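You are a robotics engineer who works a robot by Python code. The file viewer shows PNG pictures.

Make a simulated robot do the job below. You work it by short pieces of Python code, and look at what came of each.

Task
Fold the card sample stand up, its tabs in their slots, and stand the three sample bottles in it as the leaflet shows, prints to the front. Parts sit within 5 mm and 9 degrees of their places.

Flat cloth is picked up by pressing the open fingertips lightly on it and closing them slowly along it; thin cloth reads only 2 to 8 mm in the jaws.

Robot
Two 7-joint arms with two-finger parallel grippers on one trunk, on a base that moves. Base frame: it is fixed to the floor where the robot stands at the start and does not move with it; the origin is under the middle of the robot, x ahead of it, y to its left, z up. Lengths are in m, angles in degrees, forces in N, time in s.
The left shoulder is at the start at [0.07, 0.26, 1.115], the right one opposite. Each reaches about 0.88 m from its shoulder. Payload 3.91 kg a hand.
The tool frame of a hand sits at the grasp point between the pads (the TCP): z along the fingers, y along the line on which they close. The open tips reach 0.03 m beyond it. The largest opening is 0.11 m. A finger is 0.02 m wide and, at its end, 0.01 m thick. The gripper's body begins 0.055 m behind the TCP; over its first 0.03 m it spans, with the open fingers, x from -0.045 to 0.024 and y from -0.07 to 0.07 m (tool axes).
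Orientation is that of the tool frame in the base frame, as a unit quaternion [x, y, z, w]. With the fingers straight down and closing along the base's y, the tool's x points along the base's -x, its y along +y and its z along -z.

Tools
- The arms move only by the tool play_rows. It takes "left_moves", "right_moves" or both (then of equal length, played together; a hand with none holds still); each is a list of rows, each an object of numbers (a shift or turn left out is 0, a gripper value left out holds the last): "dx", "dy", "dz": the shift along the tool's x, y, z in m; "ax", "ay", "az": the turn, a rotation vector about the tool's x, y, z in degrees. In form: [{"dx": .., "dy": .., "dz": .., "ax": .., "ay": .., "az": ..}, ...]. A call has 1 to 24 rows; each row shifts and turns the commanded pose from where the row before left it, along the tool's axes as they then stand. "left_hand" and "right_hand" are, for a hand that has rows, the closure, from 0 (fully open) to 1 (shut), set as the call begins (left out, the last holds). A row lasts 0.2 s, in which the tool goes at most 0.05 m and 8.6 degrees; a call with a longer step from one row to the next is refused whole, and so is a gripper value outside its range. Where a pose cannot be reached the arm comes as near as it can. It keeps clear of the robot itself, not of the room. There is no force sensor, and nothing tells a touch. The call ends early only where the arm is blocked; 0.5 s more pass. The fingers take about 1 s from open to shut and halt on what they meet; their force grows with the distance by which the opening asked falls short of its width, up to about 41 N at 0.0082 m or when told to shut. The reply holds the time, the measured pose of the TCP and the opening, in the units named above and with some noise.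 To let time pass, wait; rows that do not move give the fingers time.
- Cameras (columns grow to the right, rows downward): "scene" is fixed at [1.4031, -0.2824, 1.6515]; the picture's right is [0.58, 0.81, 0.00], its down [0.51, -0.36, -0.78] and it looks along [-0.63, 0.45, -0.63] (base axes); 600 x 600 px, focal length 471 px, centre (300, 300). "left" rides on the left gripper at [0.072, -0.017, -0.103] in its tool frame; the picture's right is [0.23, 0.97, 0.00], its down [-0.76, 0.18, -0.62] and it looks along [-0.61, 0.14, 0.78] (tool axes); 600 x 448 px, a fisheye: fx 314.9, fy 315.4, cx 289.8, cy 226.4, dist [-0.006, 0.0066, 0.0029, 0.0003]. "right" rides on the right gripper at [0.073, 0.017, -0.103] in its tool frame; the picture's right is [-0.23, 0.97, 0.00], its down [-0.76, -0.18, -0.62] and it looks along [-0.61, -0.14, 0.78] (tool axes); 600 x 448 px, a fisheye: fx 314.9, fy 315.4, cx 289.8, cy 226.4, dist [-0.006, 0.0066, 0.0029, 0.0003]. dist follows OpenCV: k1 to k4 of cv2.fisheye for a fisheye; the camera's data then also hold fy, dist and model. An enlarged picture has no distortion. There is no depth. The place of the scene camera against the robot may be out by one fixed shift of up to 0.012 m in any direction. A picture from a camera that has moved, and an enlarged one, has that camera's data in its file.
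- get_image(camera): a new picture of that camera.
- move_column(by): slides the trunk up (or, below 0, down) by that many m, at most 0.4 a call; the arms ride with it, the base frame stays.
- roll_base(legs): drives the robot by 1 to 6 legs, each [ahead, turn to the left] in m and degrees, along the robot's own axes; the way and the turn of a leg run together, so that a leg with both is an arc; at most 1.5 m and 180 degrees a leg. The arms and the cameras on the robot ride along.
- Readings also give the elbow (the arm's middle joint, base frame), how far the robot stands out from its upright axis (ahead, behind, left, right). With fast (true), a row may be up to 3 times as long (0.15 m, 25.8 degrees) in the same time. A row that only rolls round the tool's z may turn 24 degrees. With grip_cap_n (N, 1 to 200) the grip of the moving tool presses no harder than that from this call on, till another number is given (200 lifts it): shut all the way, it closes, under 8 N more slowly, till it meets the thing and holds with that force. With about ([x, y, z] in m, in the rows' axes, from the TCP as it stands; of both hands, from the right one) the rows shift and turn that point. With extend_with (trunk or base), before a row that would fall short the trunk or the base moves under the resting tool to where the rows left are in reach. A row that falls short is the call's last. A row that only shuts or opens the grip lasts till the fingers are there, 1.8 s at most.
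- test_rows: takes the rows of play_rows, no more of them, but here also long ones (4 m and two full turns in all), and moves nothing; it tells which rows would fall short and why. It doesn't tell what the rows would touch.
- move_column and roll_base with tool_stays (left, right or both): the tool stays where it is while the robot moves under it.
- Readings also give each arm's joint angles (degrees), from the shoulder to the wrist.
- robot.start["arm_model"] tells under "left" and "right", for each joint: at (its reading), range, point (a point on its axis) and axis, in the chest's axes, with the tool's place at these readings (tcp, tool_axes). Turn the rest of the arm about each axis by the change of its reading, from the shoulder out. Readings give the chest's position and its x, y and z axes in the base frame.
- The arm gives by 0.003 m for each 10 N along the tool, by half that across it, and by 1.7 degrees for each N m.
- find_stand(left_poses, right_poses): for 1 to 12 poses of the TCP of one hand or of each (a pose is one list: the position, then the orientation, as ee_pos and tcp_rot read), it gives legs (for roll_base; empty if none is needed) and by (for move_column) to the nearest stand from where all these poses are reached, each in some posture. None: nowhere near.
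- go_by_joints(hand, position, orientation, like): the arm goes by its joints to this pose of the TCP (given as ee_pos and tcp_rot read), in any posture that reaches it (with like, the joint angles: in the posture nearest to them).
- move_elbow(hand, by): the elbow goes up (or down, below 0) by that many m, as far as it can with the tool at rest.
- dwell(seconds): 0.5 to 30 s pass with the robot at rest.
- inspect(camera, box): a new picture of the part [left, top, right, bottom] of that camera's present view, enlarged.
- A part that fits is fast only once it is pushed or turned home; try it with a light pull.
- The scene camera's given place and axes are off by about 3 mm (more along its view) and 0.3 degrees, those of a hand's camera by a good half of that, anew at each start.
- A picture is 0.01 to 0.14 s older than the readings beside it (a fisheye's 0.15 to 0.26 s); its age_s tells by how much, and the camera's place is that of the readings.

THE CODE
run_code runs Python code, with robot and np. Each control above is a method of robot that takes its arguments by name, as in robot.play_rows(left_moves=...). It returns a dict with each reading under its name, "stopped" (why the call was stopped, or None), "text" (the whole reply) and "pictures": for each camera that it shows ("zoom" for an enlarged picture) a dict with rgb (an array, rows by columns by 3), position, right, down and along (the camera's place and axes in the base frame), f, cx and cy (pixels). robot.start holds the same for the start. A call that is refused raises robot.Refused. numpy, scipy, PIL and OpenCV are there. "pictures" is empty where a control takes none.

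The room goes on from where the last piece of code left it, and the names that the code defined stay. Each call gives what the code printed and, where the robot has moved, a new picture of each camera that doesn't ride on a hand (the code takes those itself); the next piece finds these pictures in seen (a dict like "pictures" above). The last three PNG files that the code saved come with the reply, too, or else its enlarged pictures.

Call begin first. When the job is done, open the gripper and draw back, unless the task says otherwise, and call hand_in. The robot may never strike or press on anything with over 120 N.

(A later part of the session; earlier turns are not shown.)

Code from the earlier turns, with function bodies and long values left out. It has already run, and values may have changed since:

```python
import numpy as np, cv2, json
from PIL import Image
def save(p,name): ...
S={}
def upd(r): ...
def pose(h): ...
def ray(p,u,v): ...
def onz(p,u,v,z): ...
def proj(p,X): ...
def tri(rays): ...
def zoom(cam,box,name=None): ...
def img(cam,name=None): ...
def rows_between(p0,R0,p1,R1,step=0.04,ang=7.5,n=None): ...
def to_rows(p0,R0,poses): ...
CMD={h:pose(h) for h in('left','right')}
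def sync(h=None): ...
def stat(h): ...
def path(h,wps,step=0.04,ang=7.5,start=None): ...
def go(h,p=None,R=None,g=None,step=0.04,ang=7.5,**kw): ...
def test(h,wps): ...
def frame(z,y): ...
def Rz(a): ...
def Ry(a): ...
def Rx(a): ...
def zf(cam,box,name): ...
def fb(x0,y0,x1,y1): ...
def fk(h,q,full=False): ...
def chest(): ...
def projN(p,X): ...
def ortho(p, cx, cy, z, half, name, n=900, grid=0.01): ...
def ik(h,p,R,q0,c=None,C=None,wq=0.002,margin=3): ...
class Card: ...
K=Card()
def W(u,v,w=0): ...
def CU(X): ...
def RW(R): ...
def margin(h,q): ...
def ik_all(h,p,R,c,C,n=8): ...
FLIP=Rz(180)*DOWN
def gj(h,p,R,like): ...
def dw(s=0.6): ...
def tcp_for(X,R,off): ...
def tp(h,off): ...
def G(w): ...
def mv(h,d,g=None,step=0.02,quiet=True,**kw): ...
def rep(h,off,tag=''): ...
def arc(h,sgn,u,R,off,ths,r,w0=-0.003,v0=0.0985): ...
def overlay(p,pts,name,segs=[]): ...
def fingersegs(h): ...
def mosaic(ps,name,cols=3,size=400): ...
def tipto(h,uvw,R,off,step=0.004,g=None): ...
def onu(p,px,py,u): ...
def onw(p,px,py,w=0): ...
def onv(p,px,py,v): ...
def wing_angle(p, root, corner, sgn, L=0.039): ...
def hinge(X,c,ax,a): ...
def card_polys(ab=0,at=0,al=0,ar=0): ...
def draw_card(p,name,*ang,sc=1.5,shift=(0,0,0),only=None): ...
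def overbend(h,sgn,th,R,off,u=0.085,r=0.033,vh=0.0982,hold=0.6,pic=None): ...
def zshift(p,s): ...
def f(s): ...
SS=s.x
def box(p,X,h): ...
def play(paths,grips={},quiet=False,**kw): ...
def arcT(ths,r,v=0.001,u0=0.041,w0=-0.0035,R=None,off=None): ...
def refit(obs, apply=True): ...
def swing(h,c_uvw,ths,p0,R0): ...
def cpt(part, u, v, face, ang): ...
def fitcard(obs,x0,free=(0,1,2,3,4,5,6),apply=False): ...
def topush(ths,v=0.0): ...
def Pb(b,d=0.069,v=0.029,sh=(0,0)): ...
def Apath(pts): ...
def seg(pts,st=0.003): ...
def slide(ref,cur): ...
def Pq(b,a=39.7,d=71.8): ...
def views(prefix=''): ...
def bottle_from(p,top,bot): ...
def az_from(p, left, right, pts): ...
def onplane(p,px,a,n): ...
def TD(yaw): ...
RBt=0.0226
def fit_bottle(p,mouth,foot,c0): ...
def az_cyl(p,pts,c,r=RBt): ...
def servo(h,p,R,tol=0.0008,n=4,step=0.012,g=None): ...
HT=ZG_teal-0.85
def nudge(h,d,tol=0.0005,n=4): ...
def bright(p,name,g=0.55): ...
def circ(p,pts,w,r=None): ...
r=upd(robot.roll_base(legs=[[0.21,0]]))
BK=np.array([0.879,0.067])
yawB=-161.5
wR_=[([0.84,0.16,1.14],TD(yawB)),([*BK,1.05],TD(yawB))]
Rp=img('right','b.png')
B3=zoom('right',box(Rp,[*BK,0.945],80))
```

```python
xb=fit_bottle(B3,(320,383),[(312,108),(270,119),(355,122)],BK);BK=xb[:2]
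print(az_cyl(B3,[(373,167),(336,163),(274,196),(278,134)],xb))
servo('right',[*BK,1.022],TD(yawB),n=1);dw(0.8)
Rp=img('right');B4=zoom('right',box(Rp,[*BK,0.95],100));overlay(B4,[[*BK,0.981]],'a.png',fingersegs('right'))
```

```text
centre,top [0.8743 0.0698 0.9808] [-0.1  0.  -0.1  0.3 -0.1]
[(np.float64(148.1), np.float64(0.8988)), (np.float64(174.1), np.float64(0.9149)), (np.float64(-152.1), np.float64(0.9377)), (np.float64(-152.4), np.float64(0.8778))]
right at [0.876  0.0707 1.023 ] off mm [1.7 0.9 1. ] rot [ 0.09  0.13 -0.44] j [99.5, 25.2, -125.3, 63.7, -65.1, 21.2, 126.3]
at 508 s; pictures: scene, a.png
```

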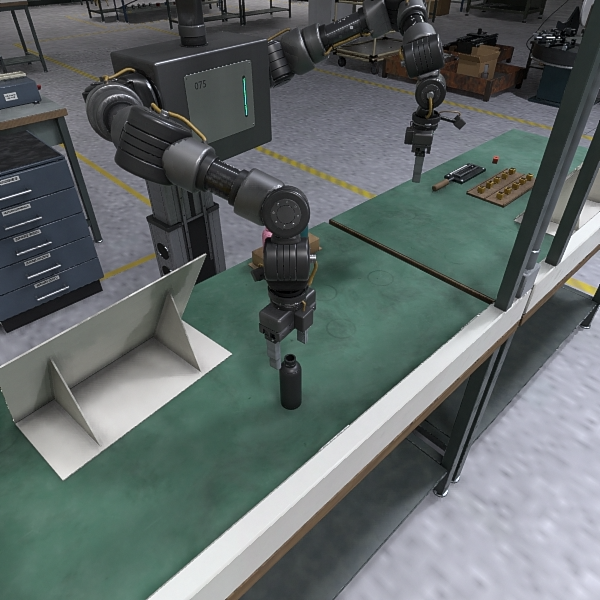

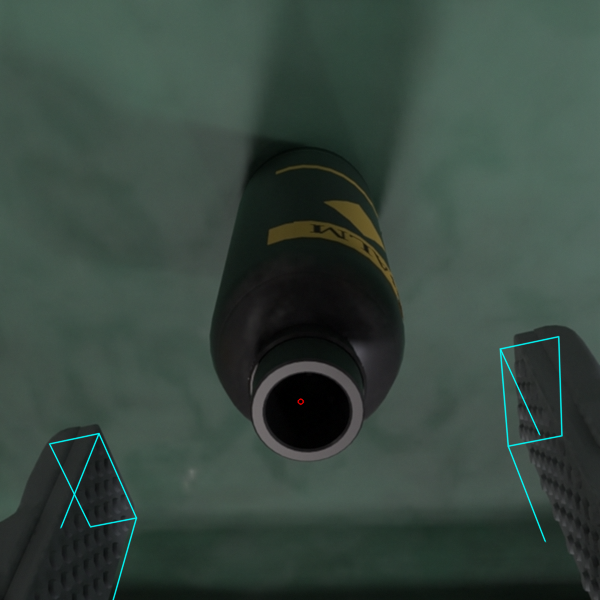

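```python
o=onz(B4,308,410,0.981);print(o);BK=(BK+o[:2])/2
servo('right',[*BK,0.948],TD(yawB),step=0.008,n=2);dw(0.5);print(S['right_elbow'])
Rp=img('right','a.png')
u,v=proj(Rp,[*BK,0.94]).astype(int);col=Rp['rgb'][v-3:v+3,u-3:u+3].reshape(-1,3).mean(0);print(col)
if col[1]<col[0]*1.25:
    go('right',None,None,1.0,grip_cap_n=22);dw(1.0);stat('right')
    img('right','b.png')
```

```text
[0.8762 0.0715 0.981 ]
right at [0.8756 0.0709 0.9486] off mm [0.3 0.2 0.6] rot [-0.11 -0.02  0.03] j [90.9, 23.4, -125.1, 57.6, -60.2, 18.6, 124.3]
[0.6833, -0.0345, 1.3105]
[17.5    16.9722 17.2222]
right p [0.8761 0.07   0.9487] err mm [ 2.2713 -0.9617 -0.28  ] rot err [-0.2  0.2  0. ] w 0.0438 j [90.9, 23.1, -125.2, 56.9, -60.3, 19.0, 124.0] t 513.5
right p [0.8761 0.0701 0.9485] err mm [ 2.2713 -0.8617 -0.48  ] rot err [-0.2  0.2  0. ] w 0.0438 j [90.8, 23.1, -125.2, 56.9, -60.2, 19.0, 123.9] t 514.5
at 515 s; pictures: scene, a.png, b.png
```

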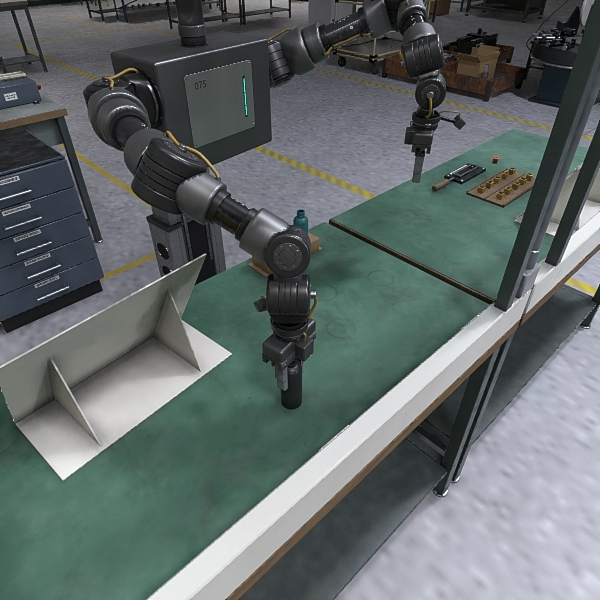

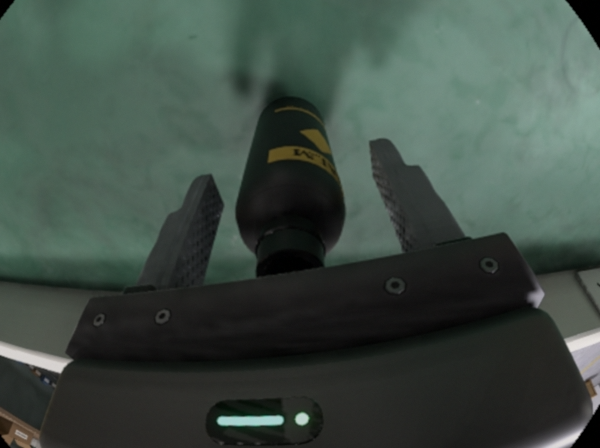

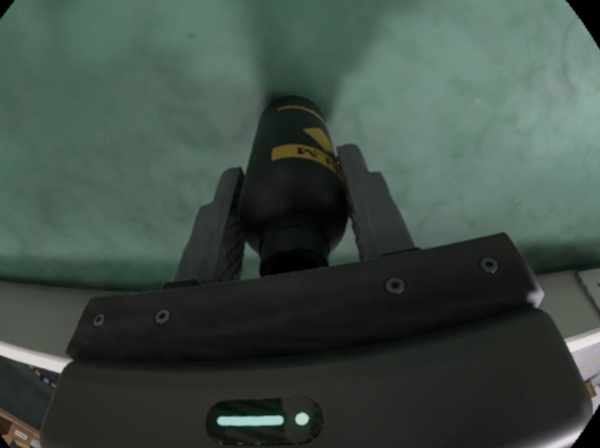

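```python
HB=pose('right')[0][2]-0.85
yawBf=yawB+(K.psi+180-148.1);print(HB,yawBf)
go('right',CMD['right'][0]+[0,0,0.18],None,step=0.012)
go('right',[0.74,0.30,1.13],TD(yawBf),step=0.022)
r=upd(robot.roll_base(legs=[[-0.19,0]]));print(r['stopped'],S['robot x, y, heading']);dw(0.8);sync()
print(test('right',[(W(-.038,0.002,0.277),TD(yawBf)),(W(-.038,0.002,HB),TD(yawBf))]))
servo('right',W(-.038,0.002,0.27),TD(yawBf),n=1,step=0.015);dw(0.8)
Zb=zoom('right',[170,10,420,260]);bright(Zb,'a.png',0.7)
```

```text
0.09850000000000003 -124.21761127161744
right p [0.8757 0.0706 1.1269] err mm [ 1.8713 -0.3617 -2.08  ] rot err [-0.2  0.2  0. ] w 0.0438 j [109.0, 25.1, -122.3, 63.7, -76.2, 26.0, 122.1] t 517.9
right p [0.7421 0.3    1.1287] err mm [ 2.1  0.  -1.3] rot err [-0.1  0.2 -0.3] w 0.0438 j [111.5, 5.4, -115.3, 83.1, -69.6, 24.1, 125.6] t 521.1
None [-0.0106, 0.1966, 13.8]
every row is in reach
right at [0.4175 0.3697 1.1236] off mm [-0.3 -1.8  0.6] rot [-0.31  0.1   0.01] j [109.9, -10.7, -104.8, 88.5, -72.0, 20.2, 147.9]
at 528 s; pictures: scene, a.png
```

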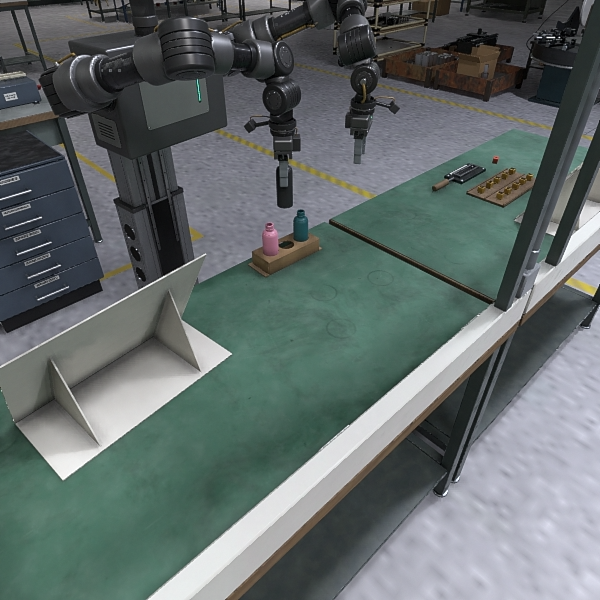

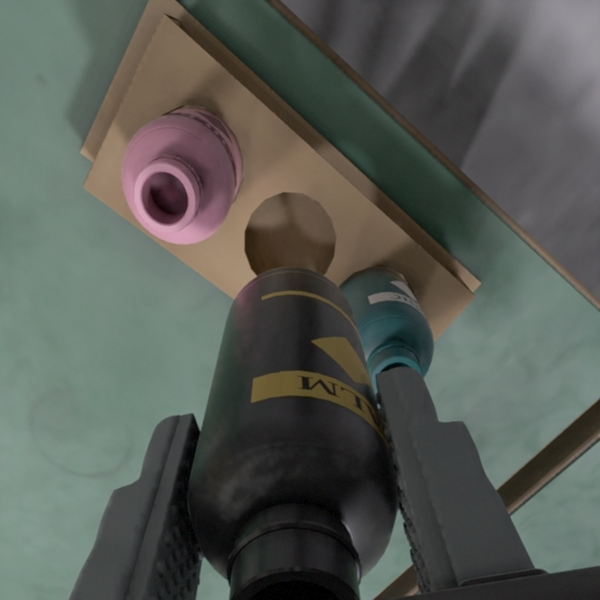

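```python
hB=[(245,240),(254,209),(283,192),(304,194),(326,210),(337,235),(332,258),(250,262)]
print(circ(Zb,hB,.0415));hc=circ(Zb,hB,.0415)
wf=CU(pose('right')[0])[2]-HB
fc,res=circ(Zb,[(240,290),(262,274),(292,268),(318,274),(340,289)],wf+.001,RBt);print(fc,res,CU(pose('right')[0]))
d=(hc[:2]-fc)/1000;print(d)
tgt=pose('right')[0]+Rz(K.psi).apply([d[0],d[1],0]);tgt[2]=0.853+0.041+0.008+HB
servo('right',[tgt[0],tgt[1],pose('right')[0][2]-0.01],TD(yawBf),n=1,step=0.005)
servo('right',tgt,TD(yawBf),n=2,step=0.006);dw(0.8)
Zb=zoom('right',[245,60,345,160]);bright(Zb,'a.png',0.45);Zs=zshift(zoom('scene',[270,224,300,254],'b.png'),SS)
```

```text
[-40.0314   3.5326  23.5739]
[-39.1418   3.1216] [ 0.1 -0.  -0.1 -0.1  0.2] [-0.0379  0.0016  0.2716]
[-0.0009  0.0004]
right at [0.4166 0.3698 1.1128] off mm [-0.4 -1.6 -1.8] rot [ 0.21 -0.15  0.01] j [108.9, -10.4, -105.1, 89.2, -71.5, 18.6, 148.3]
right at [0.4169 0.3712 1.0003] off mm [-0.1 -0.2 -0.2] rot [ 0.21 -0.15  0.01] j [98.0, -13.1, -114.4, 85.3, -64.3, 9.7, 147.0]
at 535 s; pictures: scene, a.png, b.png
```

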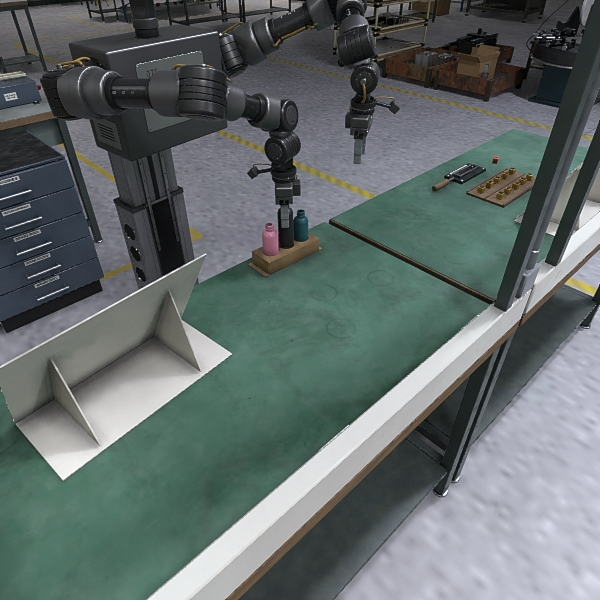

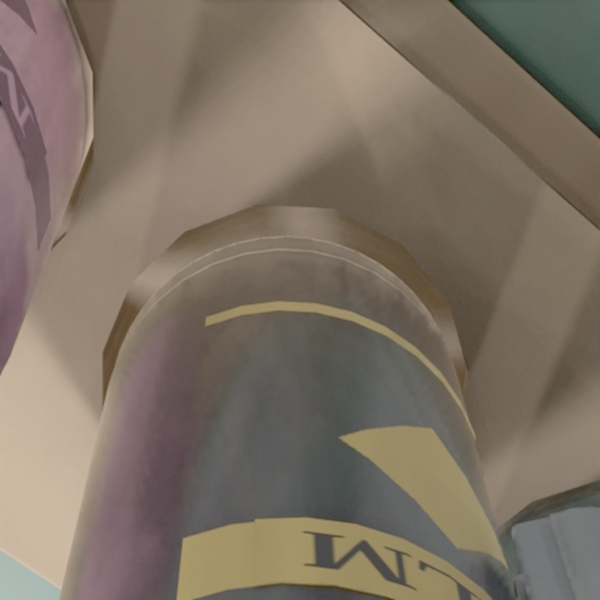

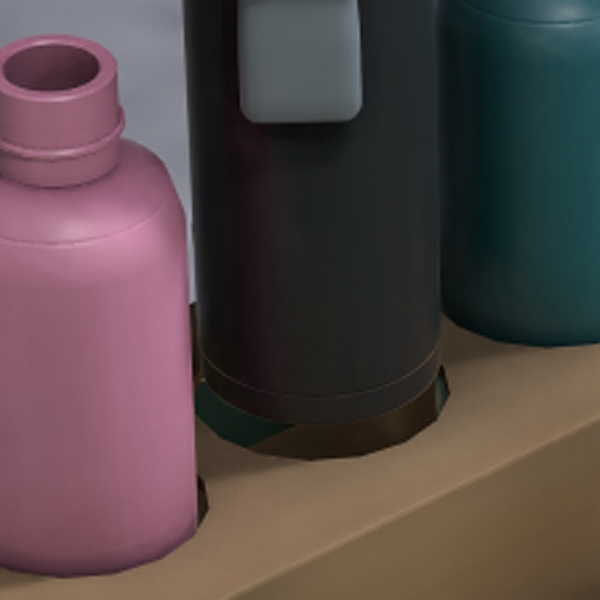

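```python
holeB=[(103,352),(133,281),(186,232),(258,205),(335,210),(402,244),(449,303),(468,374)]
footB=[(145,305),(180,270),(230,244),(290,236),(350,248),(400,277),(436,322)]
wf=CU(pose('right')[0])[2]-HB
hc=circ(Zb,holeB,.0415);fc,res=circ(Zb,footB,wf+.001,RBt);print(hc,fc,res,wf)
print('scene',circ(Zs,[(212,431),(252,453),(310,460),(370,453),(415,437),(442,414),(451,393)],.0415,.0242),circ(Zs,[(206,381),(245,411),(315,423),(385,412),(433,383)],wf+.0005,RBt))
print(az_cyl(Zb,[(432,429),(338,438),(182,538),(207,321)],W(fc[0]/1000,fc[1]/1000)))
```

```text
[-38.2885   3.8549  24.3186] [-38.3337   3.7631] [-0.1  0.   0.1  0.   0.   0.1 -0.1] 0.048799999999999955
scene (array([-38.3219,   1.3661]), array([ 0.1,  0.6, -0.2, -0.5, -0. ,  0.2,  0.4])) (array([-37.3694,   0.83  ]), array([ 0. ,  0.2, -0.1, -0.2,  0.3]))
[(np.float64(-175.0), np.float64(0.9516)), (np.float64(-147.7), np.float64(0.9651)), (np.float64(-113.6), np.float64(0.9825)), (np.float64(-114.8), np.float64(0.9288))]
at 535 s; pictures: none, as the robot has not moved
```

```python
for i in range(8):
    mv('right',[0,0,-0.002],step=0.001);rep('right',[0,0,HB])
    if CU(tp('right',[0,0,HB]))[2]-CU(CMD['right'][0]+CMD['right'][1].apply([0,0,HB]))[2]>0.0035: break
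dw(0.5);Zb=zoom('right',[245,60,345,160]);bright(Zb,'a.png',0.45);zoom('scene',[255,205,315,265],'b.png')
```

```text
right meas [-38.2   1.2  47.6] cmd [-38.8   2.   47. ] rot [ 0.2 -0.2  0. ] w 0.0438
 right meas [-37.2   1.7  44.7] cmd [-38.8   2.   45. ] rot [ 0.2 -0.2  0. ] w 0.0438
 right meas [-37.4  -0.2  42.9] cmd [-38.8   2.   43. ] rot [ 0.2 -0.2  0. ] w 0.0438
 right meas [-37.7   0.8  39.9] cmd [-38.8   2.   41. ] rot [ 0.2 -0.2  0. ] w 0.0438
 right meas [-37.7   2.5  38.8] cmd [-38.8   2.   39. ] rot [ 0.2 -0.2  0. ] w 0.0438
 right meas [-38.3   0.7  36.5] cmd [-38.8   2.   37. ] rot [ 0.2 -0.2  0. ] w 0.0438
 right meas [-37.9   1.1  35.6] cmd [-38.8   2.   35. ] rot [ 0.2 -0.2  0. ] w 0.0438
 right meas [-38.8   1.5  31.6] cmd [-38.8   2.   33. ] rot [ 0.2 -0.2  0. ] w 0.0438
at 542 s; pictures: scene, a.png, b.png
```

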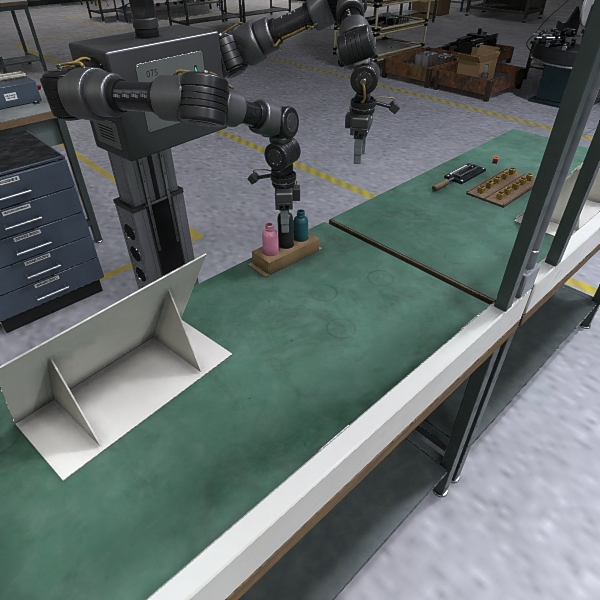

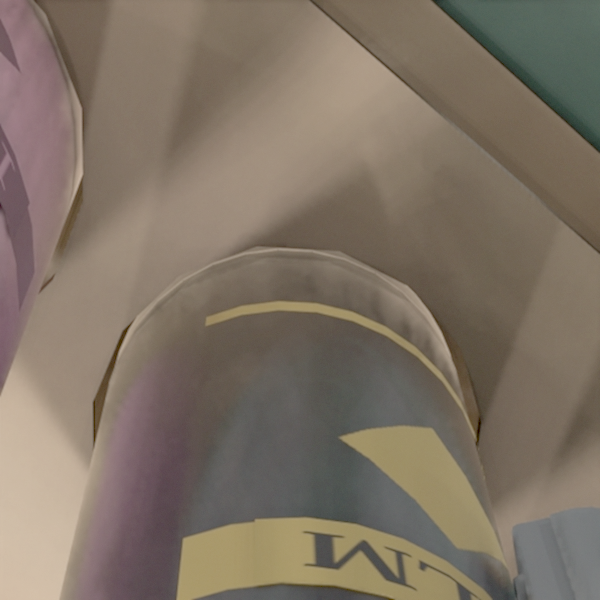

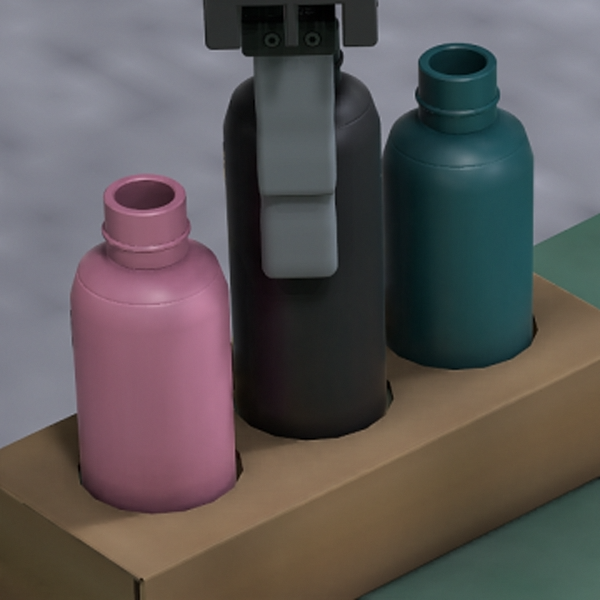

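```python
mv('right',[0,0.0004,-0.029],step=0.003);rep('right',[0,0,HB])
for i in range(5):
    mv('right',[0,0,-0.0013],step=0.001);rep('right',[0,0,HB])
mv('right',[0,0,0.0012],step=0.001)
go('right',None,None,G(0.058),quiet=True);dw(0.8);print(S['right_gripper_width'])
mv('right',[0,0,0.13],step=0.007);dw(0.8)
Rp=img('right');Ztop=zoom('right',[190,0,420,230],'a.png');zoom('scene',[230,190,340,300],'b.png')
```

```text
right meas [-37.6   1.6   3.3] cmd [-38.8   2.4   4. ] rot [ 0.2 -0.2  0. ] w 0.0437
 right meas [-37.7   2.4   2.1] cmd [-38.8   2.4   2.7] rot [ 0.2 -0.2  0. ] w 0.0437
 right meas [-38.4   0.8  -0.5] cmd [-38.8   2.4   1.4] rot [ 0.2 -0.2  0. ] w 0.0437
 right meas [-37.2   1.6  -0.5] cmd [-38.8   2.4   0.1] rot [ 0.2 -0.2  0. ] w 0.0437
 right meas [-37.5   1.6  -0.6] cmd [-38.8   2.4  -1.2] rot [ 0.2 -0.2  0. ] w 0.0437
 right meas [-37.4   1.6  -0.6] cmd [-38.8   2.4  -2.5] rot [ 0.1 -0.2  0. ] w 0.0437
0.0574
at 554 s; pictures: scene, a.png, b.png
```

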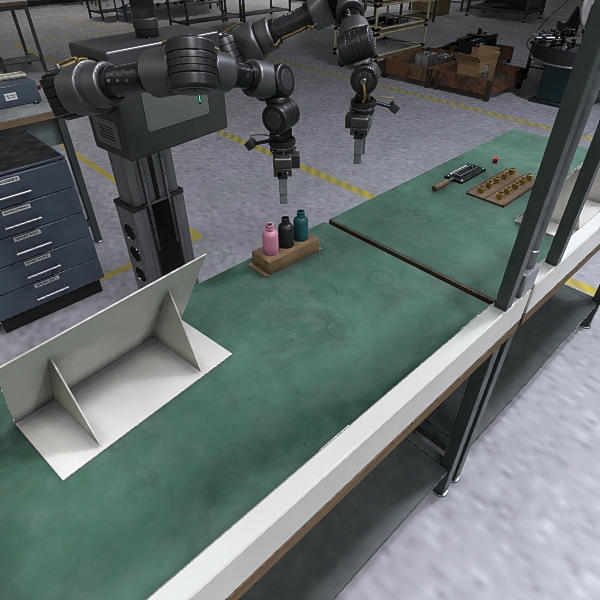

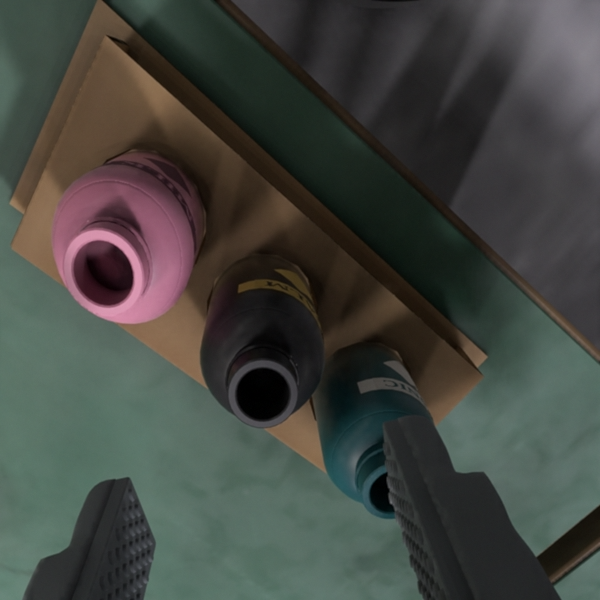

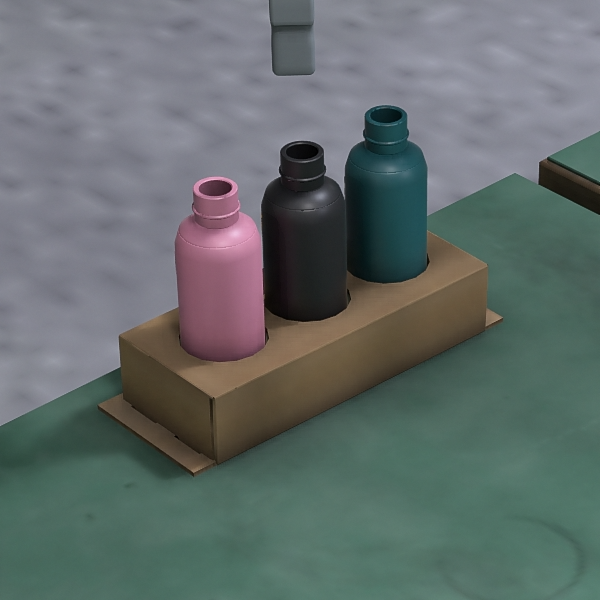

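```python
go('right',CMD['right'][0]+[0,0,0.04],None,0.0,step=0.015,quiet=True);go('left',None,None,0.0,quiet=True)
r=upd(robot.roll_base(legs=[[-0.25,0]]));print(r['stopped'],S['robot x, y, heading']);dw(0.6);sync()
for nm,R in [('a',RW(Ry(-30)*Rz(-145)*FLIP)),('b',RW(Ry(-55)*FLIP)),('c',RW(Ry(-25)*Rz(-130)*FLIP))]:
    print(nm,test('right',[(W(-0.23,0.0,0.17),R)]))
```

```text
None [-0.2533, 0.1326, 13.8]
a every row is in reach
b right hand would fall short: row 1 (row 1: joint 2, 5 at its end (1 is at the shoulder); short by 0.085 m and 99.0 degrees; another posture of the arm reaches the last pose; with extend_with the robot looks for a place from which the rows are in reach)
c every row is in reach
at 560 s; pictures: scene
```

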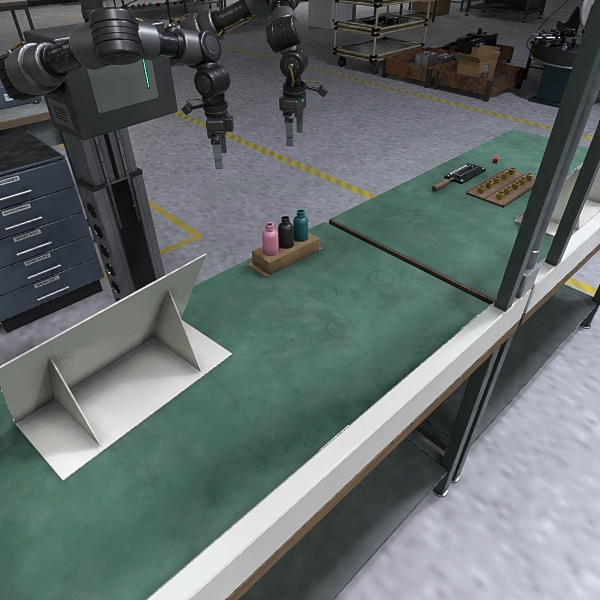

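```python
go('right',W(-0.23,0.03,0.13),RW(Ry(-35)*Rz(-145)*FLIP),step=0.02,ang=6);dw(1.0)
Rp=img('right','b.png');F=zoom('right',box(Rp,W(-0.04,0,0.06),130));bright(F,'a.png',0.7)
```

```text
right p [0.2199 0.3747 0.99  ] err mm [-4.1341 -6.6277  7.    ] rot err [-0.   2.3  1.2] w 0.1099 j [86.0, -23.6, -106.7, 72.3, -82.9, -30.6, 161.2] t 561.6
at 563 s; pictures: scene, b.png, a.png
```

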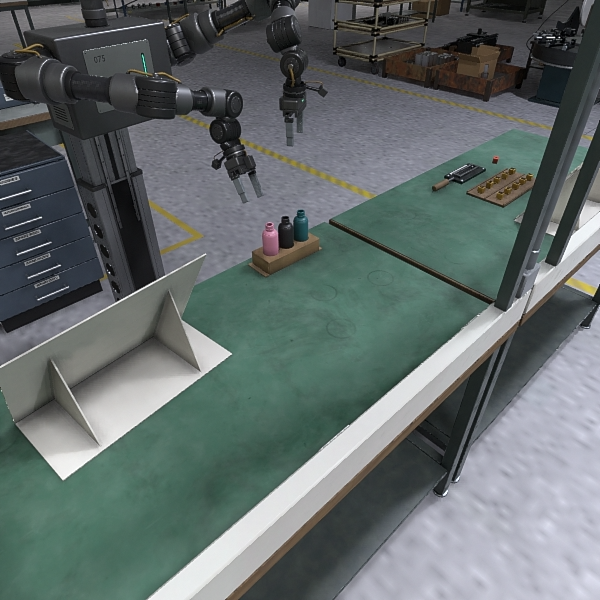

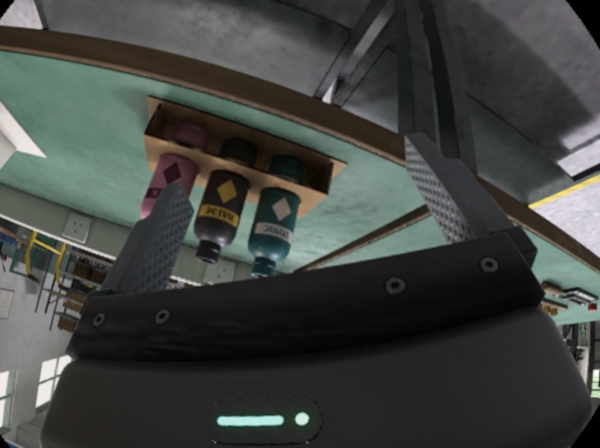

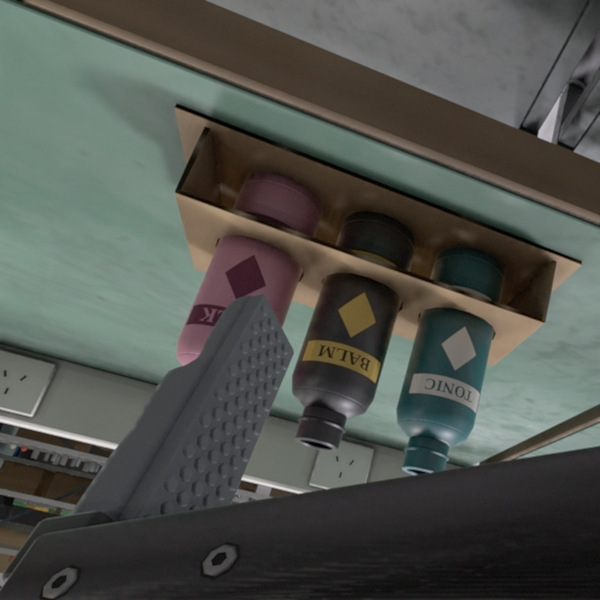

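```python
obs=[(F,(175,106),('b',-.085,-.113,0)),(F,(581,265),('b',-.085,.113,0)),(F,(175,193),('t',.123,-.0985,1)),(F,(546,322),('t',.123,.0985,1))]
x=fitcard(obs,[90,90,90,90],free=(0,1,2));front=K.psi+x[2]+180;print('front',front)
print('teal',az_from(F,[(414,340),(404,385)],[(494,345),(482,395)],[(465,326),(456,371)]))
print('black',az_from(F,[(318,305),(301,355)],[(396,320),(382,368)],[(364,292),(351,338)]))
print('pink',az_from(F,[(210,265),(192,310)],[(297,280),(288,305)],[(254,255),(236,298)]))
for nm,m,v in [('black',(317,444),0),('teal',(423,472),.058)]:
    print(nm,(onw(F,*m,0.131)*1000).round(1),'hole at',round(-40.5+x[0],1),round(v*1000+x[1],1))
# upright view
o=np.array(F['position']);a=W(-0.04,0,0.06)-o;a/=np.linalg.norm(a);rt=np.cross(a,[0,0,1]);rt/=np.linalg.norm(rt);dn=np.cross(a,rt)
g=np.linspace(-.42,.42,800);Xg,Yg=np.meshgrid(g,g);u,v=projN(F,o+a+Xg[...,None]*rt+Yg[...,None]*dn)
im=cv2.remap(F['rgb'],u.astype('f4'),v.astype('f4'),cv2.INTER_CUBIC);Image.fromarray((255*(im/255.)**0.65).astype('u1')).save('a.png')
bright(zoom('right',box(Rp,W(-0.055,-0.097,0.008),28)),'b.png',0.5);bright(zoom('right',box(Rp,W(-0.055,0.097,0.008),28)),'c.png',0.5)
```

```text
du dv dpsi back top left right [-1.8  4.4  0.2 90.  90.  90.  90. ] res [[-3.6, 0.9], [4.1, 3.1], [-3.7, 0.7], [2.5, 5.2]]
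front 185.62915956573806
teal (array([188.8, 187.1]), np.float64(18.205772889808916), np.float64(4.1783200297922285))
black (array([187. , 185.8]), np.float64(7.442291275734827), np.float64(4.0630526183674895))
pink (array([185.9, 187.3]), np.float64(-3.346936386747744), np.float64(3.9749105110002634))
black [-50.   3. 131.] hole at -42.3 4.4
teal [-51.1  59.4 131. ] hole at -42.3 62.4
at 563 s; pictures: a.png, b.png, c.png
```

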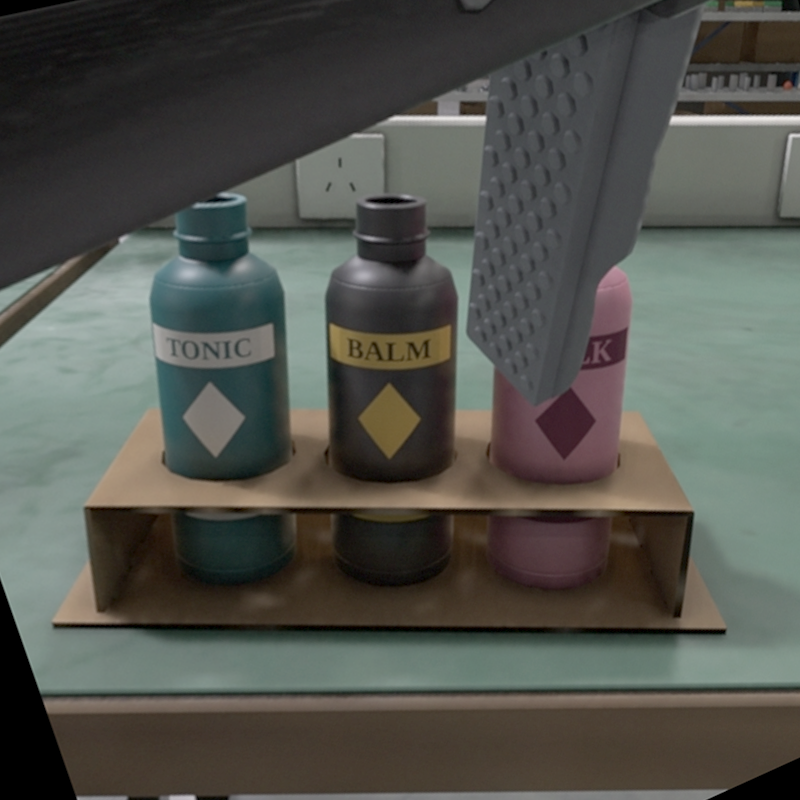

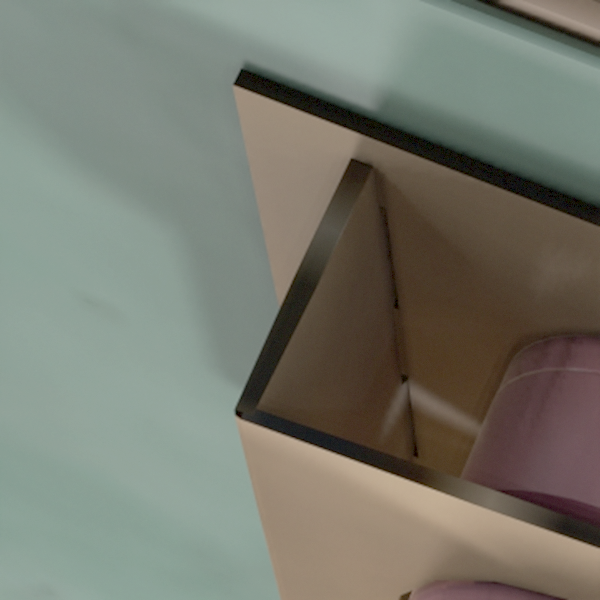

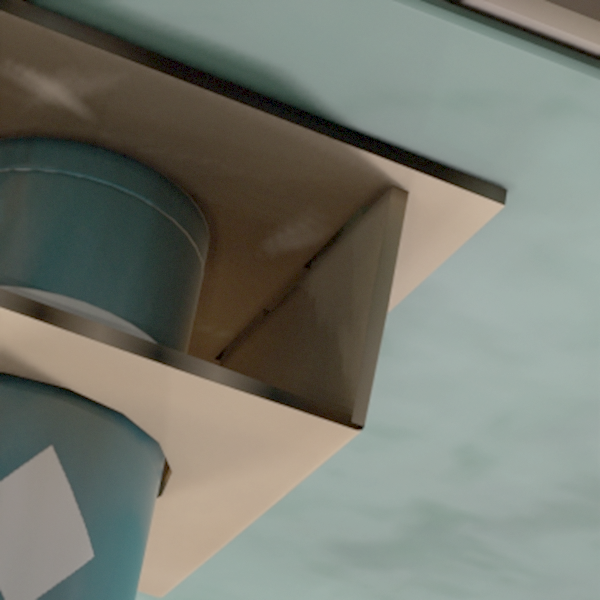

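```python
sync('right')
go('right',W(-0.29,-0.12,0.24),TD(-110),step=0.02,ang=6);dw(4)
zoom('scene',[230,190,340,300],'a.png');print(S['left_gripper_width'],S['right_gripper_width'])
```

```text
right p [0.1781 0.2269 1.0955] err mm [-0.269  0.539  2.5  ] rot err [-0.1 -0.1  0.2] w 0.1099 j [108.0, 1.2, -106.3, 107.1, -69.7, 12.6, 139.2] t 565.1
0.1099 0.1099
at 569 s; pictures: scene, a.png
```

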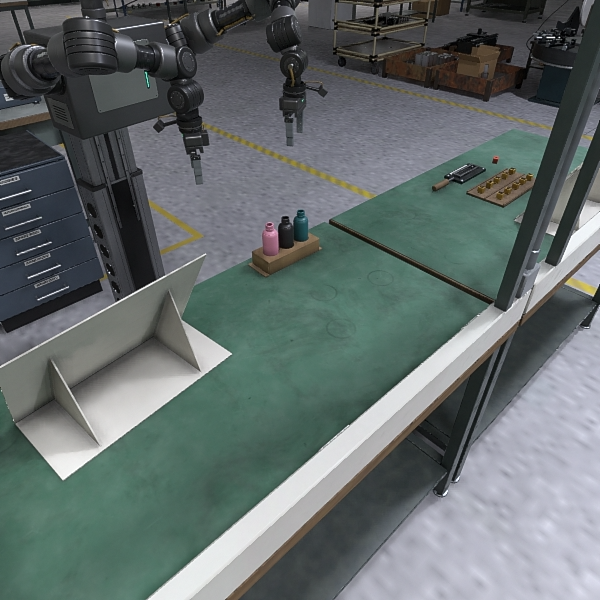

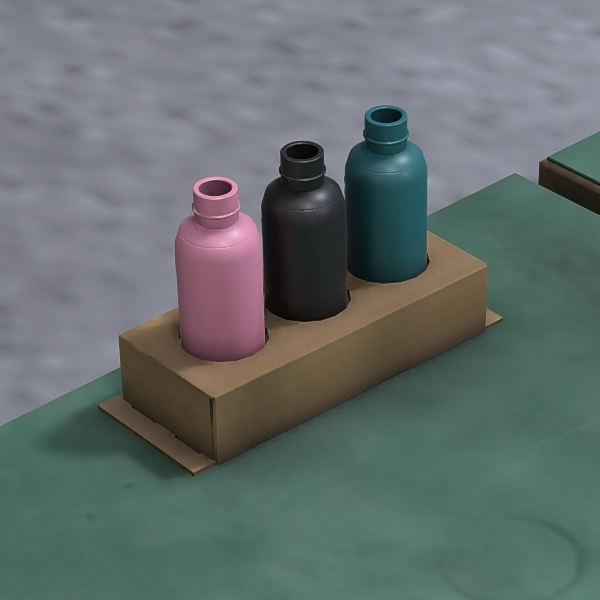

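Request:
hand_in()

```text
Handed in.
```

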